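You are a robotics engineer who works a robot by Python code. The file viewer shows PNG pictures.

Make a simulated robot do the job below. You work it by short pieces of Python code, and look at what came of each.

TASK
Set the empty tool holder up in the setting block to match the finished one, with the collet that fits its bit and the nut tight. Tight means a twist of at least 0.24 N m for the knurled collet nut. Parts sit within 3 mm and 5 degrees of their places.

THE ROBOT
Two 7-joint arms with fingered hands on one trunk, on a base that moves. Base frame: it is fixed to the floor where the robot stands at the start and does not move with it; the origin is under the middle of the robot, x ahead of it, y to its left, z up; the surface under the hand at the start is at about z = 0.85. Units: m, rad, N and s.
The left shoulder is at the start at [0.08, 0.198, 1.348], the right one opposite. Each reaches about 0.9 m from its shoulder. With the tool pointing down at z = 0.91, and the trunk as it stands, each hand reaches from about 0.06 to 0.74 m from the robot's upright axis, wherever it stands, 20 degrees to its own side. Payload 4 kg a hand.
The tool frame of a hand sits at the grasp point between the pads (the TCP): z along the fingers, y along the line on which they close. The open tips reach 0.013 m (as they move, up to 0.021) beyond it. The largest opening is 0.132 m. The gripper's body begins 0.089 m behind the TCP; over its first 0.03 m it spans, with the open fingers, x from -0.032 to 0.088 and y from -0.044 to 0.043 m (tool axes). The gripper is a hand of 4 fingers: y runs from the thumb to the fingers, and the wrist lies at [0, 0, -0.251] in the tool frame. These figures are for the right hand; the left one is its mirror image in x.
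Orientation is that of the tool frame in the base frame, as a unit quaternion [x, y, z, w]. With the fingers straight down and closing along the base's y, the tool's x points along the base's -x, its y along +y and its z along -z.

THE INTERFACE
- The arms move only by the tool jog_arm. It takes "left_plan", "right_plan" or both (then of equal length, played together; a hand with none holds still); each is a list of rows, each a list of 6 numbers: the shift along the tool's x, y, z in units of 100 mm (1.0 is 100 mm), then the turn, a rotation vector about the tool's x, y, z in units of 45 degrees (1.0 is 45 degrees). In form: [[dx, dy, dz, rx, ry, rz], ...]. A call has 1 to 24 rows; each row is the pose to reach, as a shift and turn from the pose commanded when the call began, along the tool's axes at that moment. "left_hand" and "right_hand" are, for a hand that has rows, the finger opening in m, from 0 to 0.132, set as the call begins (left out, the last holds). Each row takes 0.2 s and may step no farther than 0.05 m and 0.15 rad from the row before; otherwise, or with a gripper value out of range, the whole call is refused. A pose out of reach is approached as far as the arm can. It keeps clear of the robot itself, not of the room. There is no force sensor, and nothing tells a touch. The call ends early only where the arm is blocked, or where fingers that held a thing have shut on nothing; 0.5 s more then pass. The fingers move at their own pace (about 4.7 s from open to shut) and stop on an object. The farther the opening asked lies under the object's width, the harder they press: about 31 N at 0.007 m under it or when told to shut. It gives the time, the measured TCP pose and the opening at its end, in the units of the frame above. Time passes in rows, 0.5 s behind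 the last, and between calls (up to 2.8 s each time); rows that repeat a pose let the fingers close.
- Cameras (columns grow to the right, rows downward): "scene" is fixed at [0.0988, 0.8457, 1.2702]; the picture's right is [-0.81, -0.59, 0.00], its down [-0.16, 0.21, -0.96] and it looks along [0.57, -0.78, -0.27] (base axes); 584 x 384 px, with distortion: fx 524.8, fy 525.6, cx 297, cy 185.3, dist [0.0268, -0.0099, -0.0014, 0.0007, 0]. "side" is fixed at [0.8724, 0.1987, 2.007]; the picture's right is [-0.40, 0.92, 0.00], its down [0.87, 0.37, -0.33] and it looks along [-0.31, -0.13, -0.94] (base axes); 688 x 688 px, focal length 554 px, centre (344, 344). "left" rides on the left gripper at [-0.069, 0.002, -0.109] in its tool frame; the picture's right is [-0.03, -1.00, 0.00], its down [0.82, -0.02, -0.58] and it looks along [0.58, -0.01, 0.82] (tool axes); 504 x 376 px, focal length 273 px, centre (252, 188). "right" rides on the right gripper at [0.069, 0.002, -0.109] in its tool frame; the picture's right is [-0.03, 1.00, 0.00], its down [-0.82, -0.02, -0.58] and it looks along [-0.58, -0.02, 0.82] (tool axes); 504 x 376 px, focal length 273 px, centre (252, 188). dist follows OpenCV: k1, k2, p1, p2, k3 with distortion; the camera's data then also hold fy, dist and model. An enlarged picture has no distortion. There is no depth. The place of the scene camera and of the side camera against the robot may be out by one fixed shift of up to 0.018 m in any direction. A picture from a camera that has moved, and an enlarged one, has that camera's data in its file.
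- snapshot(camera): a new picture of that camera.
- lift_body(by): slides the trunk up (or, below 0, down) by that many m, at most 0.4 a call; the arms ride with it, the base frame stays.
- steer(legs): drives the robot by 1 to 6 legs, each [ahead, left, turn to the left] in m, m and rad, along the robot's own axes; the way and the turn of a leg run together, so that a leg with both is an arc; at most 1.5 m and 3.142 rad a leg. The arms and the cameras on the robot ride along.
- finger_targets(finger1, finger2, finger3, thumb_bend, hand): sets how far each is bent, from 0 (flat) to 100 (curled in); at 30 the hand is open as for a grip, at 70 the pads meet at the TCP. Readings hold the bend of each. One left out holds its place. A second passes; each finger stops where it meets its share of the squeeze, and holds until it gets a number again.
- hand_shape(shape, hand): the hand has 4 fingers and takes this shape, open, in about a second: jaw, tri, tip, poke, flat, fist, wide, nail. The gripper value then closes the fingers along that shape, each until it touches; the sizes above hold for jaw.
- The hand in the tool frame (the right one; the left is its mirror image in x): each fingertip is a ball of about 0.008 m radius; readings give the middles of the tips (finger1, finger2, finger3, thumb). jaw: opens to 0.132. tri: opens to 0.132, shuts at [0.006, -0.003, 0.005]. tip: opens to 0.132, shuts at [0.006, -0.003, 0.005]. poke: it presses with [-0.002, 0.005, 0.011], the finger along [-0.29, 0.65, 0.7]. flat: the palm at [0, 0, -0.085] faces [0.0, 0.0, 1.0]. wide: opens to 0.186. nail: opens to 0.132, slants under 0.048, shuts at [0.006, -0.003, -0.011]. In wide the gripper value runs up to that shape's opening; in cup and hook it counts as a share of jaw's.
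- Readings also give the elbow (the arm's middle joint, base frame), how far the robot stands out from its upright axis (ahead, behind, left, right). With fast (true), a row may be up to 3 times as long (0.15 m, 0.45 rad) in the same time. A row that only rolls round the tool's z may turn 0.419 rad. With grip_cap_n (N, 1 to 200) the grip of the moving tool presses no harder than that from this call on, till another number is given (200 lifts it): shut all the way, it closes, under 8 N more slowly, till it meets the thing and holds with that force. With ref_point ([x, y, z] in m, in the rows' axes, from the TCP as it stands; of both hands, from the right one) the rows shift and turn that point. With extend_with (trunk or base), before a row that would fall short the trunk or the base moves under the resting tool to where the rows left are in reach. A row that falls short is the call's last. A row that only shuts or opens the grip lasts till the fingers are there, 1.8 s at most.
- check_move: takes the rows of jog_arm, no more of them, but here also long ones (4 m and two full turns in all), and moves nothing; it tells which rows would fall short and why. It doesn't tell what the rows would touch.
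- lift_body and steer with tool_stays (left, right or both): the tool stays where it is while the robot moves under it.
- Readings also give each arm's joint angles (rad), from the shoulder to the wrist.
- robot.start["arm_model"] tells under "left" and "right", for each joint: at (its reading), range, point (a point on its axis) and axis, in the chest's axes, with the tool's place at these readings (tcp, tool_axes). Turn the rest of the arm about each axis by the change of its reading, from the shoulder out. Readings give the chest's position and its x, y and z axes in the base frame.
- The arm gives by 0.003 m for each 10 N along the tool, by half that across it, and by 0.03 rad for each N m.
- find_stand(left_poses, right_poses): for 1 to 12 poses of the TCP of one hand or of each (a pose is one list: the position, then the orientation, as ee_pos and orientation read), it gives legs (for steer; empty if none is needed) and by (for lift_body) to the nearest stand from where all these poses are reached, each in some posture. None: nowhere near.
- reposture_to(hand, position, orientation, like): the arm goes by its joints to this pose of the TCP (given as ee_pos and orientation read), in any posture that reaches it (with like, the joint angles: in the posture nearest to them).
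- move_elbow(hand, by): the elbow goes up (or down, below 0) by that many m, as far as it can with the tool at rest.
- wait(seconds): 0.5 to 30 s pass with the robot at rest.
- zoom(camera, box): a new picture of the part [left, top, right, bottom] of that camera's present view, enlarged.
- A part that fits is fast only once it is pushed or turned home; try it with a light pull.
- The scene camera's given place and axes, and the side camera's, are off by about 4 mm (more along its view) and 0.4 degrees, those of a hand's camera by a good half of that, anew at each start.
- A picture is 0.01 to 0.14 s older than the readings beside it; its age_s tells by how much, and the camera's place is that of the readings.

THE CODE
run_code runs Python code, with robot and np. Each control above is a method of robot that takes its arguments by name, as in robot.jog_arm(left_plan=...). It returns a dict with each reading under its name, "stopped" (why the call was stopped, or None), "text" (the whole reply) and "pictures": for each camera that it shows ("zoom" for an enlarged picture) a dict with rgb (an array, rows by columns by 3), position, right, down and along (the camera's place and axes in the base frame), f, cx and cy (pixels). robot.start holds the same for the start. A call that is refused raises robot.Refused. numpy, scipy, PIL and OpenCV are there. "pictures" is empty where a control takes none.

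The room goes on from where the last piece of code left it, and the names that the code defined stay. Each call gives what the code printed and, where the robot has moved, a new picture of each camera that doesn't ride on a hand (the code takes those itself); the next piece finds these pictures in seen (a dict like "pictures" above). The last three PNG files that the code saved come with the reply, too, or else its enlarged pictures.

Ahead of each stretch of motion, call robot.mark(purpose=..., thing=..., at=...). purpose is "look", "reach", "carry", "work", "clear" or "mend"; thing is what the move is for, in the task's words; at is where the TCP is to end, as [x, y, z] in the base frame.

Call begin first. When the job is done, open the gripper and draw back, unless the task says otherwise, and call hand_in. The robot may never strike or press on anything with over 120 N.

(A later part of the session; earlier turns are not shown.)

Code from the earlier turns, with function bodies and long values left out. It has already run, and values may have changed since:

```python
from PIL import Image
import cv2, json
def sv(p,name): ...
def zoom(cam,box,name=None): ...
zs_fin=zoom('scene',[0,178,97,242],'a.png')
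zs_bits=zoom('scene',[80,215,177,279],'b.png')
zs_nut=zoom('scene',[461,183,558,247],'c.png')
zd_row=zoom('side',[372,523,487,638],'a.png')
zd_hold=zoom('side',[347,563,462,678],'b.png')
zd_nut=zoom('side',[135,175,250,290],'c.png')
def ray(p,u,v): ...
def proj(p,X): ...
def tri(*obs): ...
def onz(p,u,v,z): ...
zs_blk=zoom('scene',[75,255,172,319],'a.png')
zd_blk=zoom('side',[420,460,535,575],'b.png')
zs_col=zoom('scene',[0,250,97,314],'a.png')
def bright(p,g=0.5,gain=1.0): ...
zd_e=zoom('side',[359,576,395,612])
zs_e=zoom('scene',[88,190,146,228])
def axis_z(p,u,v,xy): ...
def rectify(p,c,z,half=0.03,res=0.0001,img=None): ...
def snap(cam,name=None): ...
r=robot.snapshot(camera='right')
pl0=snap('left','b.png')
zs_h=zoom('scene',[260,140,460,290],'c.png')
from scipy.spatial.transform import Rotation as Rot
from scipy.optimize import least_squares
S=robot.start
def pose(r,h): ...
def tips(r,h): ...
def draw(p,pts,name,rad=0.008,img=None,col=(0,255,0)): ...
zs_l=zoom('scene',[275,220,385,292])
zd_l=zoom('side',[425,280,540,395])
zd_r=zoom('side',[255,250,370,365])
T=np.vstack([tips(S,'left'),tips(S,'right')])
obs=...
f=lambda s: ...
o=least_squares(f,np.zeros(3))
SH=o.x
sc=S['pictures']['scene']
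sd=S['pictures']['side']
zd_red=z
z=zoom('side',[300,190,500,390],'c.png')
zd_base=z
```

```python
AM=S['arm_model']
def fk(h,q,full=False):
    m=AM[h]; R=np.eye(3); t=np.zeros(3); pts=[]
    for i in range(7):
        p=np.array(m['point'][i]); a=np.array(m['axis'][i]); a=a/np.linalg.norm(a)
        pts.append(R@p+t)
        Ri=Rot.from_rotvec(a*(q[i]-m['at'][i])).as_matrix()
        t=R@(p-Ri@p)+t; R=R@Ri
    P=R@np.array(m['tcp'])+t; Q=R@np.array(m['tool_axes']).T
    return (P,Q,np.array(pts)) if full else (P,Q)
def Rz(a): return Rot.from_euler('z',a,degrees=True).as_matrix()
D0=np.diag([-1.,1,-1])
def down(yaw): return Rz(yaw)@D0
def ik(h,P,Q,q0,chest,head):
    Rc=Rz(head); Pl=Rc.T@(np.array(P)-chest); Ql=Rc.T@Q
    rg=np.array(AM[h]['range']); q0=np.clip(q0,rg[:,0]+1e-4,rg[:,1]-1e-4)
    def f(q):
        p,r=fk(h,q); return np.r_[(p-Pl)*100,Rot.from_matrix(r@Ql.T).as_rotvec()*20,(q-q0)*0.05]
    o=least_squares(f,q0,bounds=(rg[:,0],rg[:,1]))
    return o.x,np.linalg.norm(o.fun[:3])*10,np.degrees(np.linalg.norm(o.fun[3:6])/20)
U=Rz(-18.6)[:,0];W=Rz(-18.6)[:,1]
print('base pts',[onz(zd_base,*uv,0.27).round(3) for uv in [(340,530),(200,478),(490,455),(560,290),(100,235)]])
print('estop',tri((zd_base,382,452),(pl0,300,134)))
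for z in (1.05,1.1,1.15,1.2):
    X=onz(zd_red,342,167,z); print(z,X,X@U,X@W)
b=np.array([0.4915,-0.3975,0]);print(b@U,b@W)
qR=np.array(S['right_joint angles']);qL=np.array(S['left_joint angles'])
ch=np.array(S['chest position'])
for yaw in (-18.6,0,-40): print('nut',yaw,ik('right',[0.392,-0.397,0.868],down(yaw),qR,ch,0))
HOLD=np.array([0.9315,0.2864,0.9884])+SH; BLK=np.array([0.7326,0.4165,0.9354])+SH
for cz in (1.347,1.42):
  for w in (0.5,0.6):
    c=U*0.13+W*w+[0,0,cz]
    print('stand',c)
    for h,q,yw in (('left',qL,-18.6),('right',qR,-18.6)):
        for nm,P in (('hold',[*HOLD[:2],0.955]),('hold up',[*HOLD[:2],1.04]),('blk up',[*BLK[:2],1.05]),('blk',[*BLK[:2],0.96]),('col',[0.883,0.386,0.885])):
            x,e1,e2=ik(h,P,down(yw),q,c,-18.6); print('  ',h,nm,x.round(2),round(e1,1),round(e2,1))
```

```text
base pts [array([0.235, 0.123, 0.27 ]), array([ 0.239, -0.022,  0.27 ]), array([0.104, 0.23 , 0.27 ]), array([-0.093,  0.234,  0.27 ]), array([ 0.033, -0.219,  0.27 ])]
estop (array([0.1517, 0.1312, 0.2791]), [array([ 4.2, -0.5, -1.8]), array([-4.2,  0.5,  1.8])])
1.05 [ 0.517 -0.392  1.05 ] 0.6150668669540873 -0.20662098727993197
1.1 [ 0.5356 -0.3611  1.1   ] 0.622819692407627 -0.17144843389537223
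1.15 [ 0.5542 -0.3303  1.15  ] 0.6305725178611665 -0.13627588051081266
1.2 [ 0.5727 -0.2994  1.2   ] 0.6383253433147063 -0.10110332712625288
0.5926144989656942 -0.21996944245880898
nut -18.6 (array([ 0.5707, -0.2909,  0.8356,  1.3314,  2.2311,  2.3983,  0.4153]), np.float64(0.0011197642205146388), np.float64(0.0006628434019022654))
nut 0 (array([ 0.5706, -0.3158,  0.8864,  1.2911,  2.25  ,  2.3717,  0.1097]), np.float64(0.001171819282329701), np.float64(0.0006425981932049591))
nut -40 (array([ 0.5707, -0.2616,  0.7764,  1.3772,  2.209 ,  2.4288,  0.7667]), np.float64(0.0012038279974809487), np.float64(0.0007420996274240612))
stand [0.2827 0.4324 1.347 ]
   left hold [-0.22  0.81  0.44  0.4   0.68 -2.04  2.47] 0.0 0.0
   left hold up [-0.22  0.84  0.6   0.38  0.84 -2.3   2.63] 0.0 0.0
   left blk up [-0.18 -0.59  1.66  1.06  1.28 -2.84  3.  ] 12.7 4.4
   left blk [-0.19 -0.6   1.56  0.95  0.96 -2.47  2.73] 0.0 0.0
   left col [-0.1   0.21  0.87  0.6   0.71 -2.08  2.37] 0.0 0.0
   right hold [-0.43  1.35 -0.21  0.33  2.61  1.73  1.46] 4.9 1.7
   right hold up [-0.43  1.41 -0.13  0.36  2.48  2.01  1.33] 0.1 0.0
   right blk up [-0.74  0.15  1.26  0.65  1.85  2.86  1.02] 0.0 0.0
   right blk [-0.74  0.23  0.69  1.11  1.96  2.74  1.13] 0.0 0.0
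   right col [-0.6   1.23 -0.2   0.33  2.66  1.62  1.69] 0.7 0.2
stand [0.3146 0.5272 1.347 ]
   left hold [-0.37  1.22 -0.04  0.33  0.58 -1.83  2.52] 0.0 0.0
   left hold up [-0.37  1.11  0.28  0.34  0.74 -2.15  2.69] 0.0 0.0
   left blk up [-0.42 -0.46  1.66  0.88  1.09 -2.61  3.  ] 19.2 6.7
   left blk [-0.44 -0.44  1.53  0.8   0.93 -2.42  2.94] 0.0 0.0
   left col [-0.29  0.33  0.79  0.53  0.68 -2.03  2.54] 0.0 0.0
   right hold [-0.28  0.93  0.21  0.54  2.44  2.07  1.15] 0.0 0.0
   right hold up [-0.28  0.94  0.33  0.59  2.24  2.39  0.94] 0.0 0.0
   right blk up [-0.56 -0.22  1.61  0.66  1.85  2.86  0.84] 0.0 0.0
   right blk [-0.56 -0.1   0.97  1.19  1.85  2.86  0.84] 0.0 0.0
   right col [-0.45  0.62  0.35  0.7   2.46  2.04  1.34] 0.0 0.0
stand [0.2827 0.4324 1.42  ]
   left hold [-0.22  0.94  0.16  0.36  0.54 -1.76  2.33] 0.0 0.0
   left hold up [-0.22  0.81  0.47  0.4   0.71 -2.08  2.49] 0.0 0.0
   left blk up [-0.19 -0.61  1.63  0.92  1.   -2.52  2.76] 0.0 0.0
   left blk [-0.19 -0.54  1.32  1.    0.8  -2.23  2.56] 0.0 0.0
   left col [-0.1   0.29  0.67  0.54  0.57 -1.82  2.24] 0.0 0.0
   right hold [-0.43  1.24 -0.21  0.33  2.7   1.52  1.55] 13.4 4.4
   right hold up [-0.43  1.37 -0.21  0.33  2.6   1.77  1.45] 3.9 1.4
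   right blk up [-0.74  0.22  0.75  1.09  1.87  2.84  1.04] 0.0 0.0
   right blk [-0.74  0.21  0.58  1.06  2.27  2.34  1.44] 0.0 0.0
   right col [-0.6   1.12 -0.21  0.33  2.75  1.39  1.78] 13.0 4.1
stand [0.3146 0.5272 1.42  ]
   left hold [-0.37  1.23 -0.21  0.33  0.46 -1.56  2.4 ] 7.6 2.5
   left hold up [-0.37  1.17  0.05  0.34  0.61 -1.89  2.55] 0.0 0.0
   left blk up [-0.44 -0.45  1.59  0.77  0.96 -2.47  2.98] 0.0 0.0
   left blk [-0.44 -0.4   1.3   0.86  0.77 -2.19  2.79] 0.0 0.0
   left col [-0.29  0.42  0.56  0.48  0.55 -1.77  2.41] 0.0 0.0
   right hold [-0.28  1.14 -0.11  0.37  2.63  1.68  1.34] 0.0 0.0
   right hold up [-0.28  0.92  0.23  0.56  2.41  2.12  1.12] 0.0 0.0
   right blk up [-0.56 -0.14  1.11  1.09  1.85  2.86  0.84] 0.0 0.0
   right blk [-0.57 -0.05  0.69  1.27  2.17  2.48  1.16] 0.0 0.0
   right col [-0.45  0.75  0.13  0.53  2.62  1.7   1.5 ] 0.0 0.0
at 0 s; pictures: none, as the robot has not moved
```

```python
from scipy.interpolate import CubicSpline, PchipInterpolator
last=dict(S)
LOG=[]
def upd(r):
    global last
    for k,v in r.items():
        if k!='pictures': last[k]=v
    LOG.append({k:v for k,v in r.items() if k!='pictures'})
    return r
def yaw_of(R):
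    M=R@D0; return np.degrees(np.arctan2(M[1,0],M[0,0]))
def show(h):
    p,R=pose(last,h)
    print(h,'t',last['time'],'stopped',last['stopped'],'pos',p,'yaw %.2f'%yaw_of(R),'zaxis',R[:,2],'w',last[h+'_gripper_width'])
    print('   q',last[h+'_joint angles'],'bend',last[h+'_bend'],'tips',last[h+'_fingertips'],'chest',last['chest position'])
def to_rows(h,poses,base=None):
    p0,R0=pose(last,h) if base is None else base
    return [list(np.r_[R0.T@(np.array(P)-p0)/0.1, Rot.from_matrix(R0.T@Q).as_rotvec()/(np.pi/4)]) for P,Q in poses]
def bez(pts,s):
    pts=[np.array(p,float) for p in pts]
    while len(pts)>1: pts=[(1-s)*a+s*b for a,b in zip(pts[:-1],pts[1:])]
    return pts[0]
def ease(n,ramp=0.3):
    t=(np.arange(n)+0.5)/n; v=np.minimum(1,np.minimum(t,1-t)/ramp); return np.cumsum(v)/v.sum()
def path(h,ctrl,Q=None,n=None,vmax=0.04,wmax=0.13,rs=(0,1),base=None):
    p0,R0=pose(last,h) if base is None else base
    Q=R0 if Q is None else Q
    ss=np.linspace(0,1,200); C=np.array([bez([p0]+list(ctrl),s) for s in ss]); L=np.r_[0,np.cumsum(np.linalg.norm(np.diff(C,axis=0),axis=1))]
    rv=Rot.from_matrix(Q@R0.T).as_rotvec()
    if n is None: n=int(max(2,np.ceil(max(L[-1]/vmax,np.linalg.norm(rv)/wmax/(rs[1]-rs[0]))/0.7)))
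    out=[]
    for e in ease(n):
        P=np.array([np.interp(e*L[-1],L,C[:,k]) for k in range(3)])
        out.append((P,Rot.from_rotvec(rv*np.clip((e-rs[0])/(rs[1]-rs[0]),0,1)).as_matrix()@R0))
    return out
def go(h,poses,grip=None,**kw):
    a={h+'_plan':to_rows(h,poses)}
    if grip is not None: a[h+'_hand']=grip
    r=upd(robot.jog_arm(**a,**kw)); show(h); return r
def chk(h,poses):
    r=robot.check_move(**{h+'_plan':to_rows(h,poses)}); print(r['text']); return r
NUT=np.array([0.392,-0.397,0.872])
pp=path('right',[[0.40,-0.22,0.96],[0.385,-0.397,0.96],[0.392,-0.397,0.92]],down(0),n=16)
chk('right',pp)
```

```text
every row is in reach
right fingertips at the last pose, as now bent (base frame): [[0.374, -0.324, 0.916], [0.41, -0.324, 0.916], [0.41, -0.472, 0.916], [0.374, -0.472, 0.916]]
at 0 s; pictures: scene, side
```

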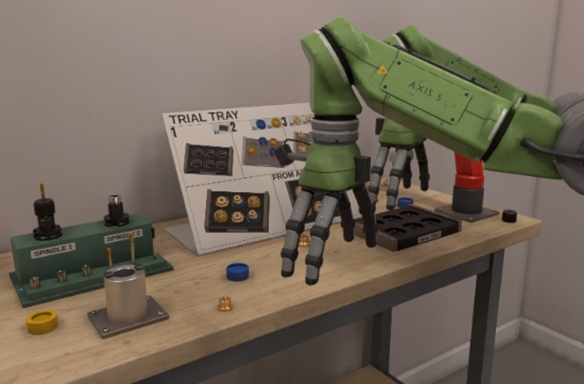

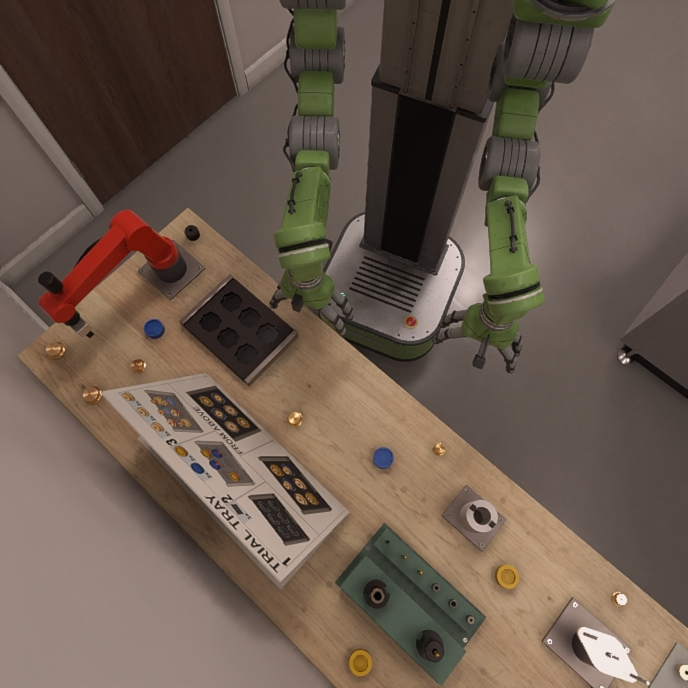

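```python
robot.mark(purpose='reach',thing='knurled collet nut',at=[0.392,-0.397,0.870])
r=go('right',pp,grip=0.04)
pr1=snap('right','a.png'); st_r1=dict(last)
zs_n1=zoom('scene',[461,163,558,227],'b.png')
```

```text
right t 4.2 stopped None pos [ 0.3912 -0.398   0.9208] yaw -0.11 zaxis [ 0.  0. -1.] w 0.0401
   q [0.572, -0.405, 1.136, 1.222, 2.115, 2.552, -0.026] bend [58.0, 58.0, 58.0, 57.0] tips [[0.0179, 0.0282, 0.0053], [-0.0183, 0.0277, 0.0049], [-0.0178, -0.0276, 0.0045], [0.0177, -0.0277, 0.0052]] chest [0.0027, -0.0004, 1.3477]
at 4 s; pictures: scene, side, a.png, b.png
```

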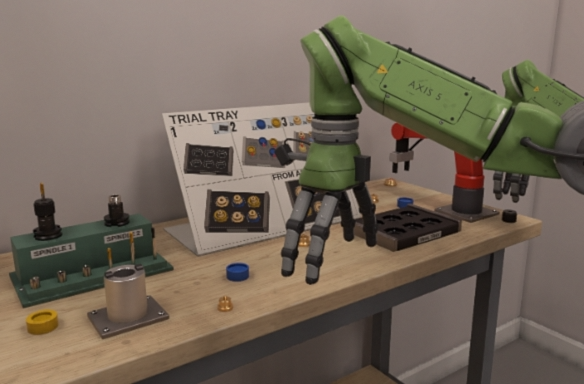

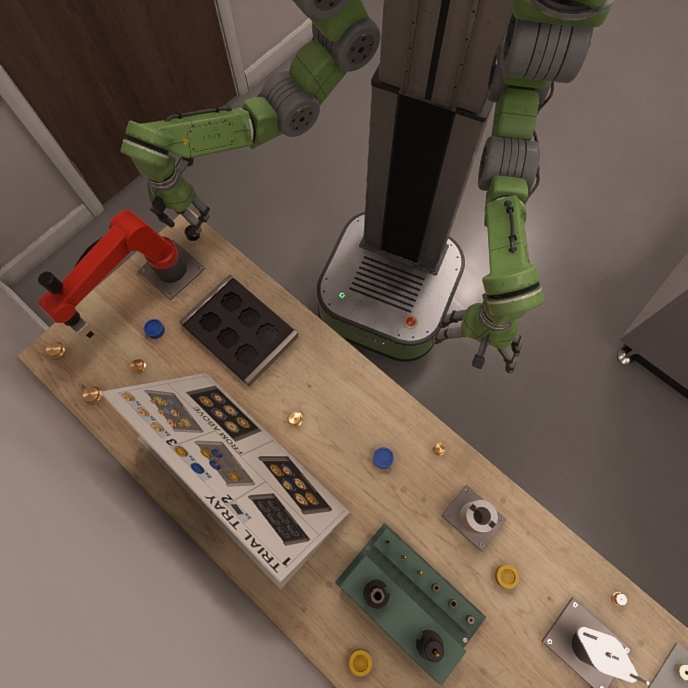

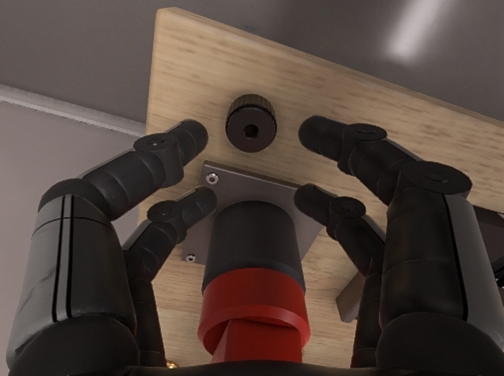

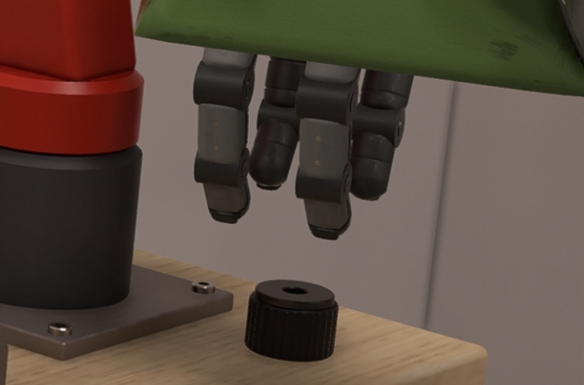

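```python
zr1=zoom('right',[160,85,348,225])
draw(zr1,tips(last,'right'),'a.png')
print(proj(zr1,tips(last,'right')))
print(proj(zr1,NUT))
zr1b=zoom('right',[209,92,293,155]); Image.fromarray(bright(zr1b,0.5,1.5)).save('b.png')
draw(zs_n1,tips(last,'right')-SH,'c.png')
p,R=pose(last,'right'); print(R.T@(zr1['position']-p),R.T@zr1['right'],R.T@zr1['down'],R.T@zr1['along'])
```

```text
[[410.9235 128.5914]
 [389.0426 302.5963]
 [105.8144 307.0926]
 [ 77.6217 137.1923]]
[249.5746 129.2243]
[ 0.0689  0.0019 -0.109 ] [-0.0231  0.9997 -0.0004] [-0.8169 -0.0192 -0.5764] [-0.5762 -0.013   0.8171]
at 4 s; pictures: a.png, b.png, c.png
```

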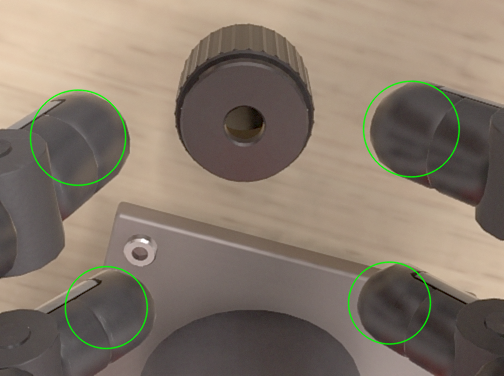

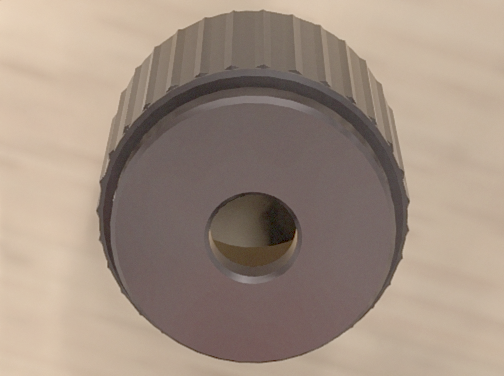

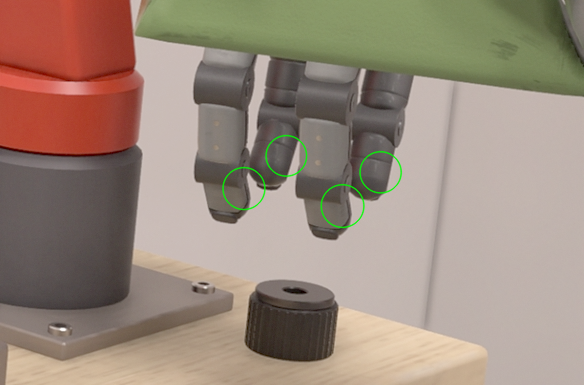

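```python
OBS=[]; STATES={}
def addstate(name,h,st=None):
    st=last if st is None else st
    p,R=pose(st,h); STATES[name]=dict(h=h,p=p,R=R,tips=np.array(st[h+'_fingertips']))
def ob(cam,p,name,u,v,sig=0.25,state=None):
    # sig in original pixels
    o,d=ray(p,u,v); Rc=np.stack([p['right'],p['down'],p['along']],1); Rc=Rot.from_matrix(Rc).as_matrix()
    dc=Rc.T@d; f0={'scene':525,'side':554,'left':273,'right':273}[cam]
    OBS.append(dict(cam=cam,o=o,Rc=Rc,xy=dc[:2]/dc[2],name=name,sig=sig/f0,state=state))
CAMS=['scene','side','left','right']
EXTRA=[]  # functions of landmark dict -> residuals
LM={}; CAL={c:np.zeros(6) for c in CAMS}; SD={}
def campose(cam,o,Rc,cal=None,sd=None,state=None):
    c=(CAL if cal is None else cal)[cam]
    o2=o+Rc@c[:3]; R2=Rc@cv2.Rodrigues(c[3:])[0]
    if state is not None:
        s=(SD if sd is None else sd).get(state,np.zeros(6)); dR=cv2.Rodrigues(s[3:])[0]; p=STATES[state]['p']
        o2=p+s[:3]+dR@(o2-p); R2=dR@R2
    return o2,R2
def ba(verbose=True):
    global LM,CAL,SD
    names=sorted({o['name'] for o in OBS if isinstance(o['name'],str)}); sn=sorted(STATES)
    for n in names:
        if n not in LM:
            A=np.eye(3)*1e-6;b=A@np.array([0.7,0.2,0.9])
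            for o in OBS:
                if o['name']==n:
                    d=o['Rc']@np.r_[o['xy'],1];d/=np.linalg.norm(d);M=np.eye(3)-np.outer(d,d);A=A+M;b=b+M@(o['o']+(SH if o['cam'] in('scene','side') else 0))
            LM[n]=np.linalg.solve(A,b)
    x0=np.concatenate([CAL[c] for c in CAMS]+[SH]+[SD.get(s,np.zeros(6)) for s in sn]+[LM[n] for n in names])
    RC={c:np.stack([S['pictures'][c][k] for k in('right','down','along')],1) for c in CAMS}
    def unpack(x):
        cal={c:x[6*i:6*i+6] for i,c in enumerate(CAMS)}; sh=x[24:27]
        sd={s:x[27+6*i:33+6*i] for i,s in enumerate(sn)}; k=27+6*len(sn)
        return cal,sh,sd,{n:x[k+3*i:k+3*i+3] for i,n in enumerate(names)}
    def f(x):
        cal,sh,sd,lm=unpack(x); r=[]
        for o in OBS:
            oc,Rc=campose(o['cam'],o['o'],o['Rc'],cal,sd,o['state'])
            if isinstance(o['name'],str): X=lm[o['name']]
            else:
                s,i=o['name']; st=STATES[s]; X=st['p']+sd[s][:3]+cv2.Rodrigues(sd[s][3:])[0]@st['R']@(st['tips'][i] if np.isscalar(i) else np.array(i))
            d=Rc.T@(X-oc); r.append((d[:2]/d[2]-o['xy'])/o['sig'])
        for c in('scene','side'): r+= [(cal[c][:3]-RC[c].T@sh)/np.array([.0025,.0025,.005]),cal[c][3:]/0.0045]
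        for c in('left','right'): r+= [cal[c][:3]/np.array([.0013,.0013,.002]),cal[c][3:]/0.0025]
        r.append(sh/0.01)
        for s in sn: r+=[sd[s][:3]/0.0005,sd[s][3:]/0.002]
        for e in EXTRA: r.append(np.atleast_1d(e(lm)))
        r.append((x[27+6*len(sn):]-x0[27+6*len(sn):])/1.0)
        return np.concatenate(r)
    o=least_squares(f,x0,x_scale=0.001,loss='soft_l1',f_scale=2.0,max_nfev=30)
    CAL,sh,SD,lm=unpack(o.x); LM.update(lm)
    res=o.fun[:2*len(OBS)].reshape(-1,2)
    if verbose:
        print('rms',np.sqrt((res**2).mean()),'shift',sh)
        for c in CAMS: print(c,(CAL[c]*1000).round(1))
        for s in sn: print('  st',s,(SD[s]*1000).round(1))
        for n in names: print('  ',n,LM[n])
        for ob_,rr in zip(OBS,res):
            if np.abs(rr).max()>2.5: print('   big',ob_['cam'],ob_['state'],ob_['name'],rr.round(1))
def fixcam(cam,p,state=None):
    Rc=Rot.from_matrix(np.stack([p['right'],p['down'],p['along']],1)).as_matrix()
    o,R=campose(cam,np.array(p['position']),Rc,state=state)
    q=dict(p); q.update(position=o,right=R[:,0],down=R[:,1],along=R[:,2]); return q
addstate('L0','left',S);addstate('R0','right',S);addstate('R1','right',st_r1)
for p,i,u,v in obs: ob('scene' if p is zs_l else 'side',p,('L0',i) if i<4 else ('R0',i-4),u,v,0.7 if p is zs_l else 1.0)
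for i,uv in enumerate([(328,217),(229,200),(270,168),(367,182)]): ob('scene',zs_n1,('R1',i),*uv,0.5)
for i,uv in enumerate([(417,129),(398,304),(112,307),(82,137)]): ob('right',zr1,('R1',i),*uv,1.2,'R1')
def pair(n,a,b): ob('scene',a[0],n,*a[1:]); ob('side',b[0],n,*b[1:])
pair('fin_tip',(zs_fin,249,30),(zd_hold,543,552)); pair('fin_top',(zs_fin,262,135),(zd_hold,526,528))
pair('bit_s',(zs_bits,175,202),(zd_row,295,299)); pair('bit_l',(zs_bits,305,102),(zd_row,200,207)); pair('bit_k',(zs_bits,436,76),(zd_row,99,112))
pair('col_a',(zs_col,515,99),(zd_row,386,388)); pair('col_b',(zs_col,367,132),(zd_row,488,484)); pair('col_c',(zs_col,208,168),(zd_row,593,581))
pair('nut',(zs_nut,295,170),(zd_nut,334,329)); pair('blk',(zs_blk,296,108),(zd_blk,371,335)); pair('hold',(zs_e,266,60),(zd_e,356.5,378.5))
pair('bs_far_l',(zs_blk,116,335),(zd_blk,369,508)); pair('bs_near_r',(zs_blk,519,342),(zd_blk,284,184)); pair('bs_far_r',(zs_blk,434,248),(zd_blk,169,329))
pair('key_l',(zs_blk,201,102),(zd_blk,435,385)); pair('key_r',(zs_blk,381,59),(zd_blk,318,283))
pair('strip_nl',(zs_col,166,268),(zd_row,660,556)); pair('strip_fl',(zs_col,143,211),(zd_row,582,665)); pair('strip_nr',(zs_bits,521,274),(zd_row,91,31))
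pair('red_s1',(zs_nut,204,165),(zd_nut,226,404)); pair('red_s2',(zs_nut,60,206),(zd_nut,385,549))
ob('right',zr1b,'nut',253,238,0.2,'R1'); ob('right',zr1,'red_s1',140,254,0.3,'R1')
ba()
```

```text
rms 0.4336690371616837 shift [ 0.0031  0.0026 -0.0125]
scene [-4.7 13.6  3.8  5.2  5.7 -2.3]
side [ 0.9  7.2  8.   2.9 -3.2  1.6]
left [ 0.  0. -0.  0.  0. -0.]
right [-1.  -0.2  0.9  0.8 -0.4  0.3]
  st L0 [-0.2 -0.1  0.3 -0.5  0.2 -0.6]
  st R0 [ 0.1 -0.1  0.   0.   0.   0.1]
  st R1 [ 0.2  0.2 -0.2  0.2  0.5 -0. ]
   bit_k [0.8446 0.2715 0.9308]
   bit_l [0.8576 0.3092 0.9308]
   bit_s [0.8701 0.3472 0.9086]
   blk [0.7346 0.4141 0.9241]
   bs_far_l [0.7771 0.443  0.8607]
   bs_far_r [0.7503 0.3651 0.861 ]
   bs_near_r [0.692  0.385  0.8608]
   col_a [0.8829 0.3853 0.8854]
   col_b [0.8958 0.4228 0.8855]
   col_c [0.9085 0.4609 0.8855]
   fin_tip [0.9718 0.3974 1.0211]
   fin_top [0.9713 0.3976 0.99  ]
   hold [0.9332 0.2837 0.9783]
   key_l [0.7418 0.4353 0.9315]
   key_r [0.7276 0.393  0.9316]
   nut [ 0.3896 -0.399   0.8753]
   red_s1 [ 0.4313 -0.4284  0.8627]
   red_s2 [ 0.4616 -0.3421  0.8616]
   strip_fl [0.932  0.4689 0.8691]
   strip_nl [0.8944 0.4818 0.8685]
   strip_nr [0.8209 0.2639 0.8699]
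at 4 s; pictures: none, as the robot has not moved
```

```python
pp=path('right',[[0.3896,-0.399,0.895],[0.3896,-0.399,0.869]],down(0),n=6)
r=go('right',pp)
r=go('right',[pose(last,'right')],grip=0.0)
zr2=zoom('right',[160,85,348,225]); st_r2=dict(last)
draw(fixcam('right',zr2),tips(last,'right'),'a.png')
zs_n2=zoom('scene',[461,173,558,237],'b.png')
```

```text
right t 5.9 stopped None pos [ 0.3892 -0.3997  0.8692] yaw -0.11 zaxis [ 0.  0. -1.] w 0.0401
   q [0.578, -0.344, 0.932, 1.271, 2.257, 2.361, 0.11] bend [58.0, 58.0, 58.0, 57.0] tips [[0.0179, 0.0282, 0.0053], [-0.0183, 0.0277, 0.0049], [-0.0178, -0.0276, 0.0045], [0.0177, -0.0277, 0.0052]] chest [0.0026, -0.0003, 1.3477]
right t 8.0 stopped None pos [ 0.3891 -0.3996  0.8689] yaw -0.11 zaxis [ 0.  0. -1.] w 0.0025
   q [0.578, -0.346, 0.932, 1.271, 2.258, 2.361, 0.11] bend [71.0, 74.0, 72.0, 74.0] tips [[0.0182, 0.007, 0.0042], [-0.0178, -0.0011, 0.0011], [-0.0178, -0.0049, 0.0025], [0.0219, 0.0016, -0.0022]] chest [0.0026, -0.0004, 1.3477]
at 8 s; pictures: scene, side, a.png, b.png
```

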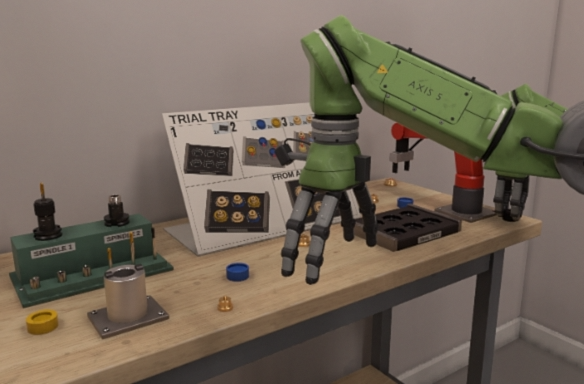

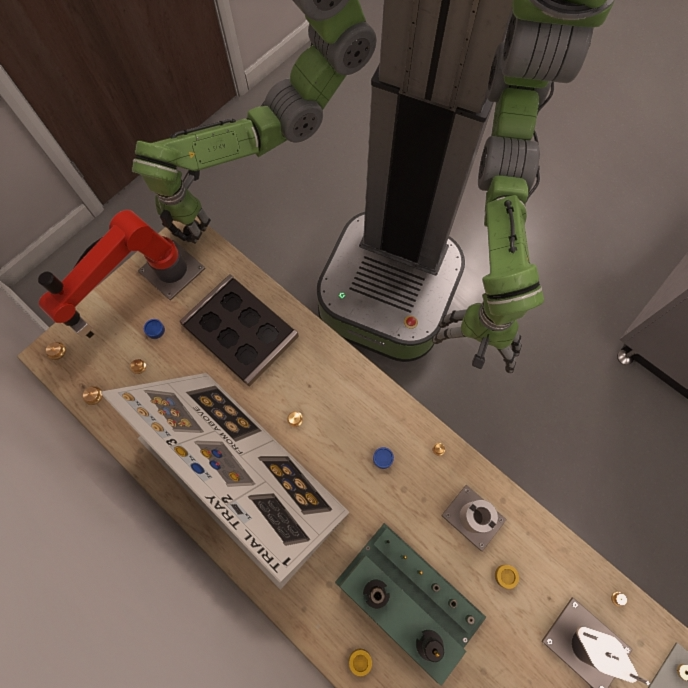

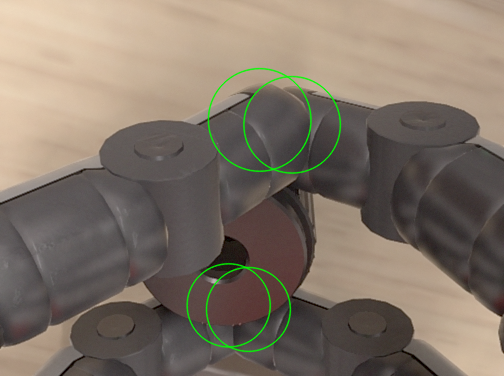

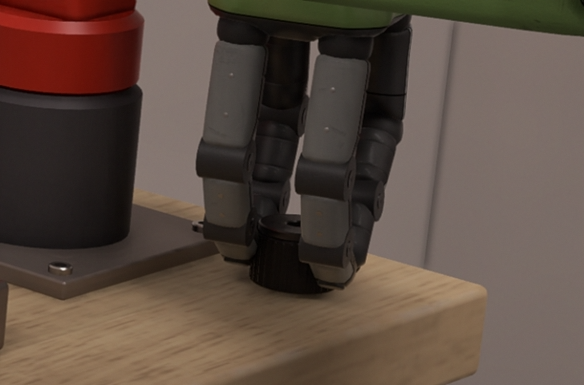

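```python
z=zoom('right',[170,110,320,222]); Image.fromarray(bright(z,0.5,1.8)).resize((1008,752),Image.LANCZOS).save('a.png'); zr2b=z
z=zoom('scene',[485,193,535,226]); Image.fromarray(bright(z,0.5,2)).resize((1168,770),Image.LANCZOS).save('b.png'); zs2b=z
z=zoom('side',[165,200,220,255]); Image.fromarray(bright(z,0.5,2)).save('c.png'); zd2b=z
```

```text
at 8 s; pictures: a.png, b.png, c.png
```

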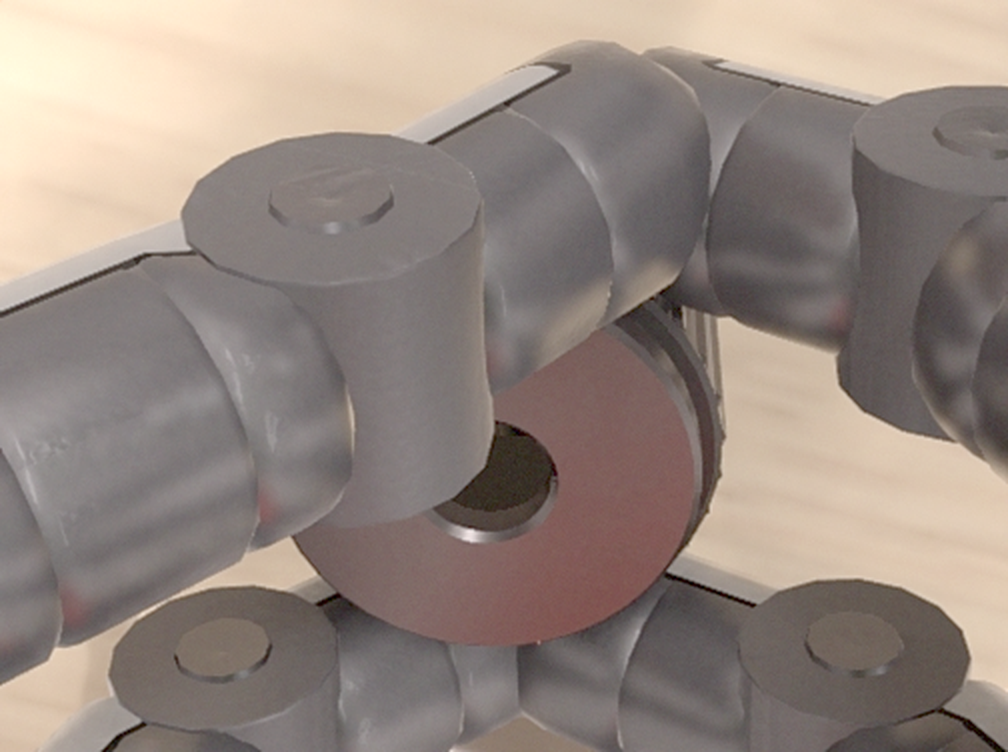

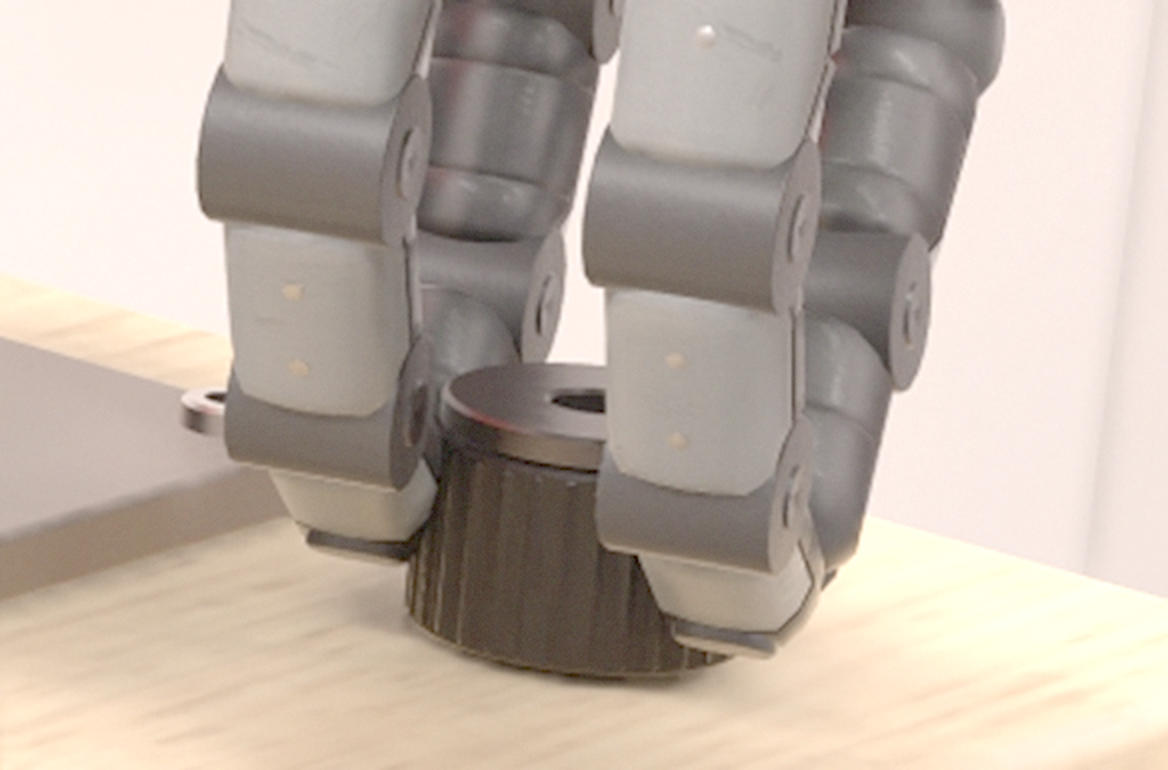

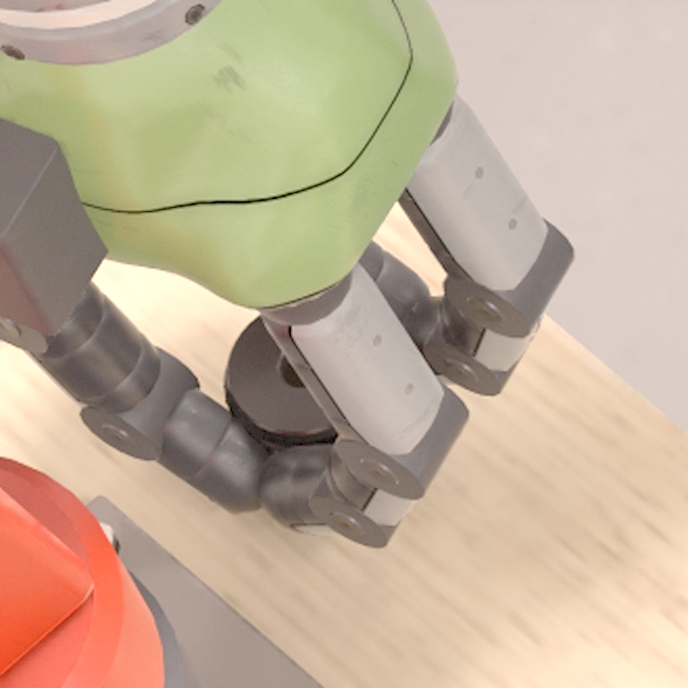

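```python
A=fixcam('right',zr2b);B=fixcam('scene',zs2b);Cc=fixcam('side',zd2b)
p,R=pose(last,'right')
def tl(X): return R.T@(X-p)
X,e=tri((A,245,241),(B,296,200.5),(Cc,295,368)); print('nut top',X,tl(X),e)
# far face joint pins in hand cam
for nm,uv,x in [('th dip',(165.5,99),0.028),('f1 dip',(494,65),0.028),('f3 dip',(111,324),-0.008),('f2 dip',(427,320),-0.008)]:
    o,d=ray(A,*uv); o=tl(o); d=R.T@d; print(nm,o+d*(x-o[0])/d[0])
print('f1 dip',tl(tri((A,494,65),(B,397,250))[0]))
print('f2 dip',tl(tri((A,427,320),(B,208,207))[0]))
print('th dip',tl(tri((A,165.5,99),(B,456,158))[0]))
print('f3 dip',tl(tri((A,111,324),(B,272,153))[0]))
print('f1 pip', [tl(onz(B,401,115,z)) for z in (0.89,0.895,0.9)])
```

```text
nut top [ 0.3904 -0.4046  0.876 ] [-0.0013 -0.005  -0.0071] [array([0.3, 0. , 0.2]), array([ 0.3,  0.2, -0.5]), array([-0.5, -0.3,  0.4])]
th dip [ 0.028  -0.0113 -0.0244]
f1 dip [ 0.028   0.023  -0.0178]
f3 dip [-0.008  -0.0227 -0.0156]
f2 dip [-0.008   0.0187 -0.016 ]
f1 dip [ 0.0252  0.0247 -0.0105]
f2 dip [-0.0119  0.0196 -0.0108]
th dip [ 0.0263 -0.0119 -0.0202]
f3 dip [-0.0112 -0.0238 -0.0112]
f1 pip [array([ 0.0108, -0.0326, -0.0211]), array([ 0.0146, -0.0151, -0.0261]), array([ 0.0184,  0.0024, -0.0311])]
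at 8 s; pictures: none, as the robot has not moved
```

```python
robot.mark(purpose='mend',thing='knurled collet nut',at=[0.390,-0.403,0.895])
P0=pose(last,'right')
r=go('right',[P0],grip=0.048)
r=go('right',path('right',[[0.3896,-0.400,0.885],[0.390,-0.403,0.895]],down(0),n=3))
r=upd(robot.hand_shape(shape='tri',hand='right')); show('right'); print(r['text'])
pr3=snap('right'); st_r3=dict(last)
draw(fixcam('right',pr3),tips(last,'right'),'a.png')
zs_n3=zoom('scene',[461,168,558,232],'b.png')
zr3=zoom('right',[209,102,293,165]); Image.fromarray(bright(zr3,0.5,1.5)).save('c.png')
```

```text
right t 9.3 stopped None pos [ 0.3897 -0.4004  0.8694] yaw -0.11 zaxis [-0.002 -0.002 -1.   ] w 0.0329
   q [0.576, -0.346, 0.932, 1.271, 2.257, 2.361, 0.11] bend [70.0, 70.0, 57.0, 62.0] tips [[0.0176, 0.0124, -0.0007], [-0.0173, 0.0119, 0.0002], [-0.018, -0.03, 0.0042], [0.02, -0.0137, -0.0006]] chest [0.0013, -0.0006, 1.3473]
right t 10.4 stopped None pos [ 0.3895 -0.4016  0.8941] yaw 0.57 zaxis [-0.002 -0.    -1.   ] w 0.0336
   q [0.583, -0.37, 1.023, 1.257, 2.189, 2.459, 0.026] bend [66.0, 66.0, 58.0, 61.0] tips [[0.0183, 0.0167, 0.0019], [-0.018, 0.017, 0.0022], [-0.0182, -0.0276, 0.0051], [0.0207, -0.016, 0.0012]] chest [0.0012, -0.001, 1.3471]
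right t 11.3 stopped None pos [ 0.3895 -0.4017  0.8942] yaw 0.57 zaxis [-0.002  0.002 -1.   ] w 0.1228
   q [0.583, -0.37, 1.023, 1.255, 2.189, 2.461, 0.024] bend [31.0, 31.0, 27.0, 33.0] tips [[0.0177, 0.0728, 0.0051], [-0.0183, 0.0724, 0.0056], [-0.0185, -0.0774, 0.0047], [0.0232, -0.0675, 0.007]] chest [0.0011, -0.001, 1.3471]
time: 11.3
left_ee_pos: [0.4478, 0.2914, 0.9876]
left_orientation: [0.0, 1.0, 0.001, 0.0]
left_gripper_width: 0.1315
left_shape: jaw
left_bend: [30.0, 30.0, 30.0, 30.0]
left_fingertips: [[-0.0181, 0.0731, 0.0046], [0.0184, 0.0738, 0.0057], [0.0177, -0.0737, 0.0056], [-0.0182, -0.0736, 0.0044]]
left_joint angles: [0.25, -0.501, 1.564, 0.92, 1.079, -2.62, 2.398]
left_elbow: [0.1602, 0.2176, 1.1527]
right_ee_pos: [0.3895, -0.4017, 0.8942]
right_orientation: [-0.005, 1.0, 0.001, -0.001]
right_gripper_width: 0.1228
right_shape: tri
right_bend: [31.0, 31.0, 27.0, 33.0]
right_fingertips: [[0.0177, 0.0728, 0.0051], [-0.0183, 0.0724, 0.0056], [-0.0185, -0.0774, 0.0047], [0.0232, -0.0675, 0.007]]
right_joint angles: [0.583, -0.37, 1.023, 1.255, 2.189, 2.461, 0.024]
right_elbow: [0.139, -0.2366, 1.0832]
trunk travel left (down, up): [-0.757, 0.083]
robot x, y, heading: [0.0003, 0.0016, 0.001]
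stands out: [0.542, 0.275, 0.374, 0.489]
chest position: [0.0011, -0.001, 1.3471]
chest axes: [[1.0, 0.0, -0.0016], [0.0, 1.0, 0.0003], [0.0016, -0.0003, 1.0]]
at 12 s; pictures: scene, side, a.png, b.png, c.png
```

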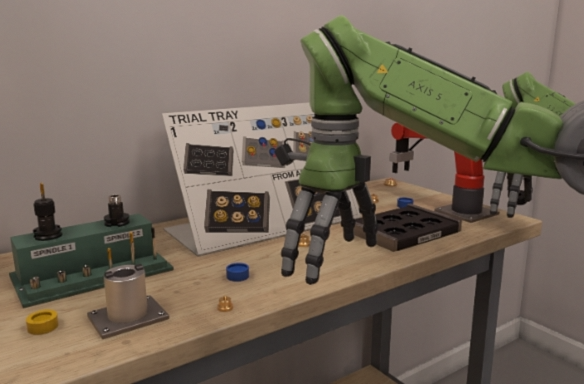

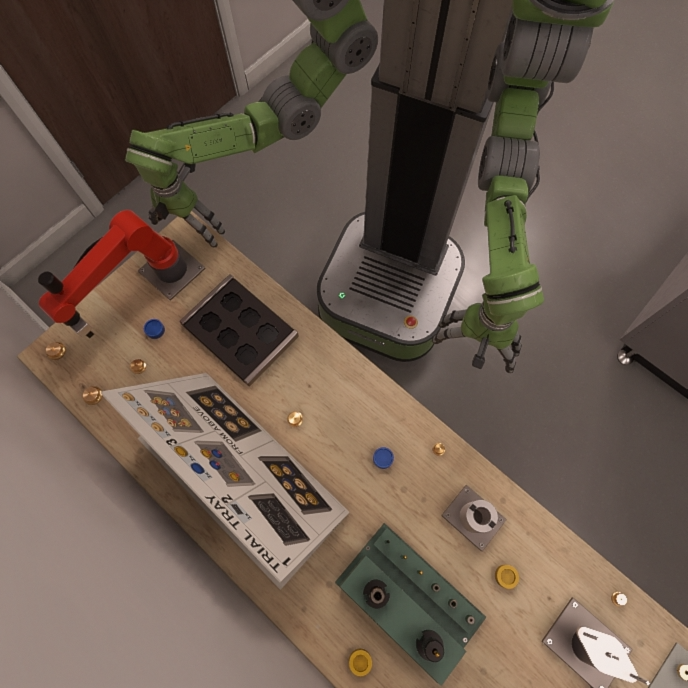

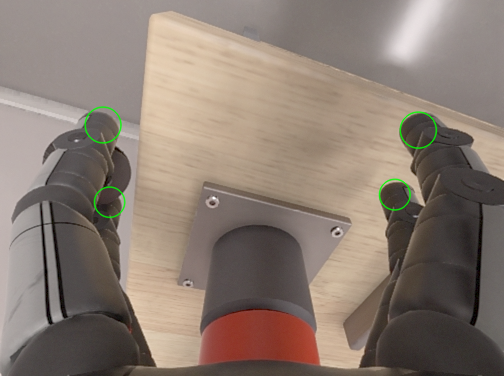

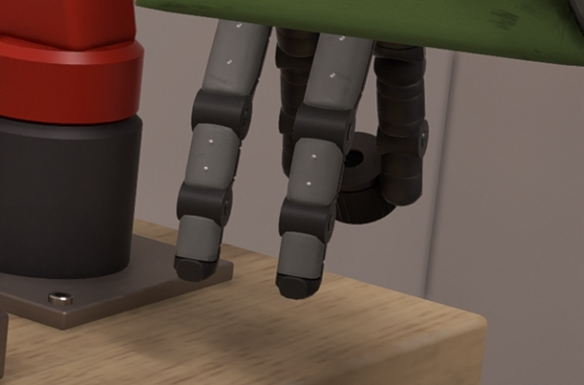

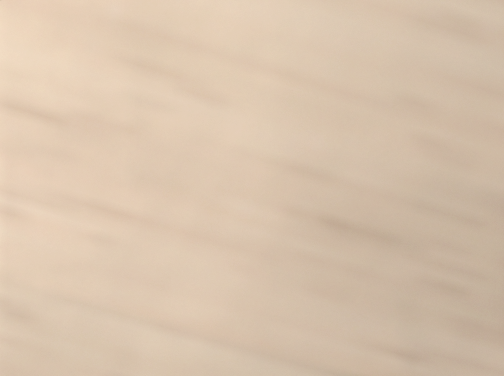

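```python
z=zoom('right',[30,100,190,220]); Image.fromarray(bright(z,0.5,1.8)).resize((1008,752),Image.LANCZOS).save('a.png'); zr3b=z
z=zoom('scene',[495,180,545,213]); Image.fromarray(bright(z,0.5,2)).resize((1168,770),Image.LANCZOS).save('b.png'); zs3b=z
z=zoom('side',[135,190,190,245]); Image.fromarray(bright(z,0.5,2)).save('c.png'); zd3b=z
```

```text
at 13 s; pictures: a.png, b.png, c.png
```

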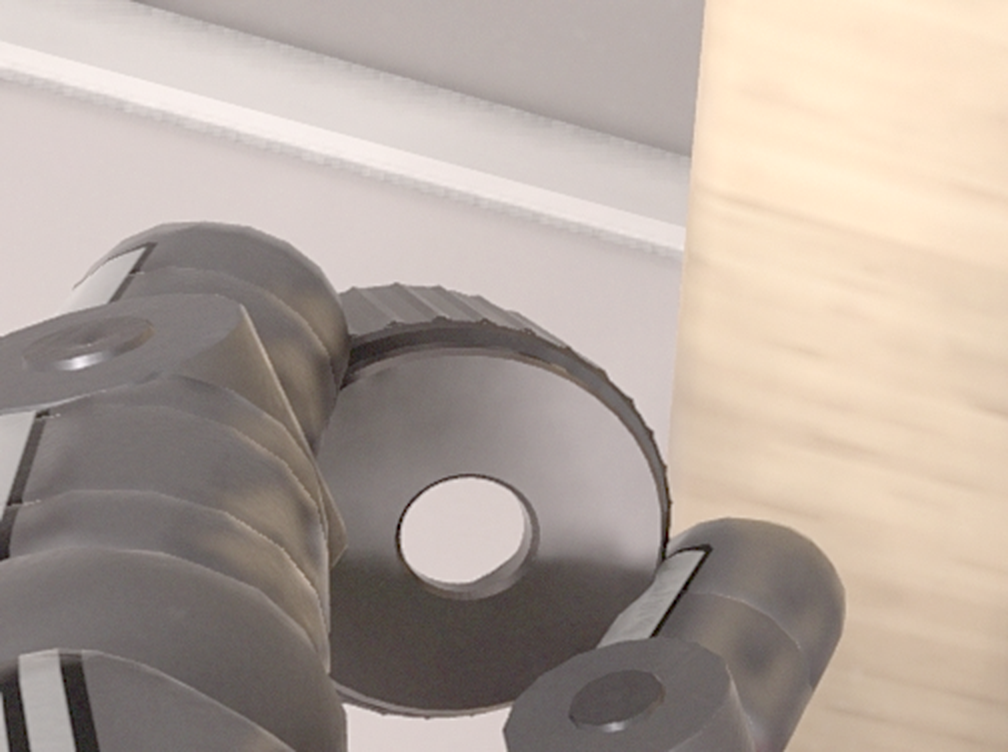

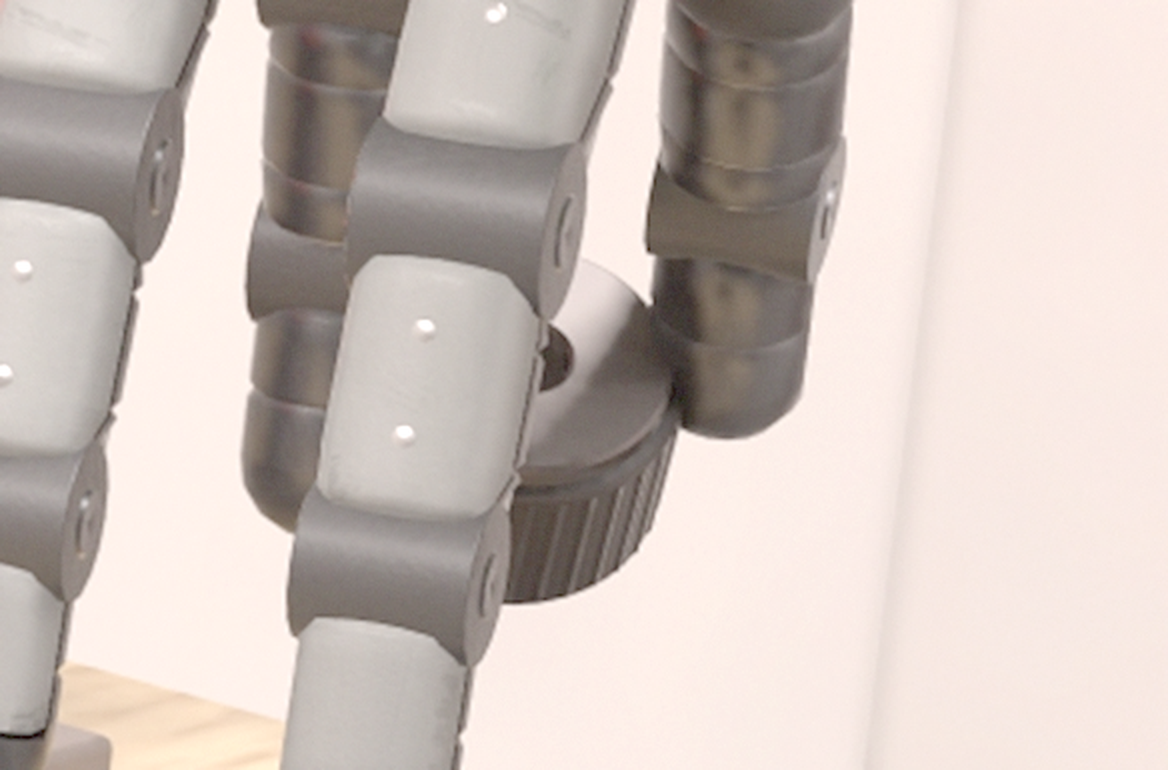

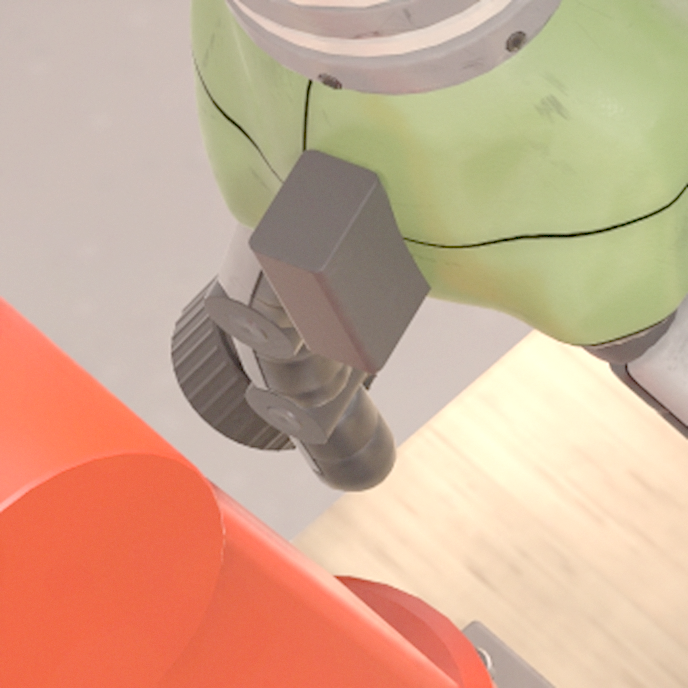

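```python
p,R=pose(last,'right')
r=go('right',[(p+d,R) for d in np.array([[0,0.035,0],[0,0.08,-0.002],[0,0.10,-0.005]])])
pr4=snap('right','a.png'); st_r4=dict(last)
```

```text
right t 14.1 stopped None pos [ 0.3898 -0.3005  0.8892] yaw 0.34 zaxis [-0.006 -0.002 -1.   ] w 0.1318
   q [0.321, -0.518, 0.995, 1.449, 2.157, 2.494, 0.262] bend [30.0, 30.0, 29.0, 30.0] tips [[0.0183, 0.0737, 0.0047], [-0.0181, 0.0737, 0.0054], [-0.017, -0.075, 0.0053], [0.019, -0.0732, 0.0052]] chest [0.0011, -0.0008, 1.3471]
at 14 s; pictures: scene, side, a.png
```

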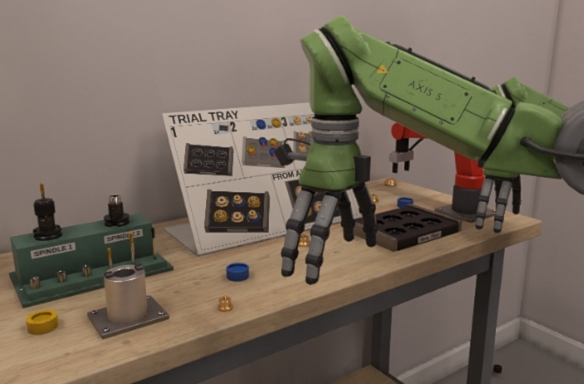

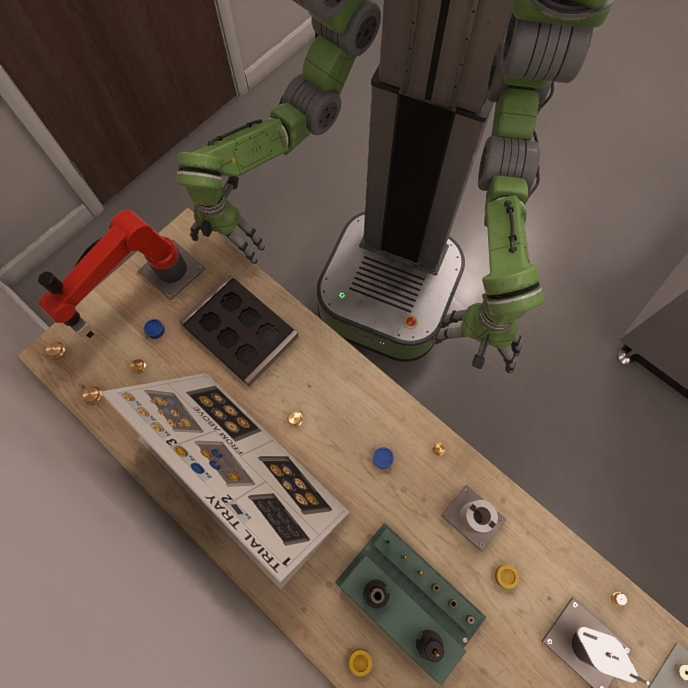

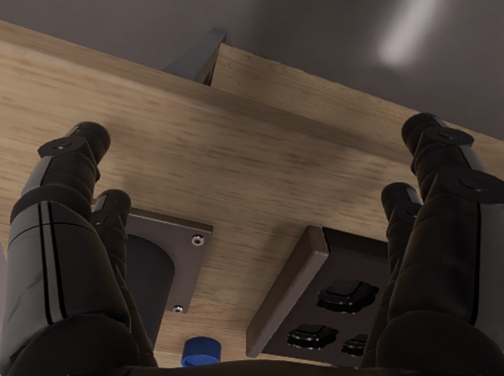

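```python
z=zoom('scene',[430,282,584,384]); Image.fromarray(bright(z,0.6,1.5)).save('a.png'); zs5=z
ps=snap('side','b.png')
z=zoom('scene',[430,282,584,384]); Image.fromarray(bright(z,0.6,1.5)).save('c.png'); zs5=z
```

```text
at 16 s; pictures: a.png, b.png, c.png
```

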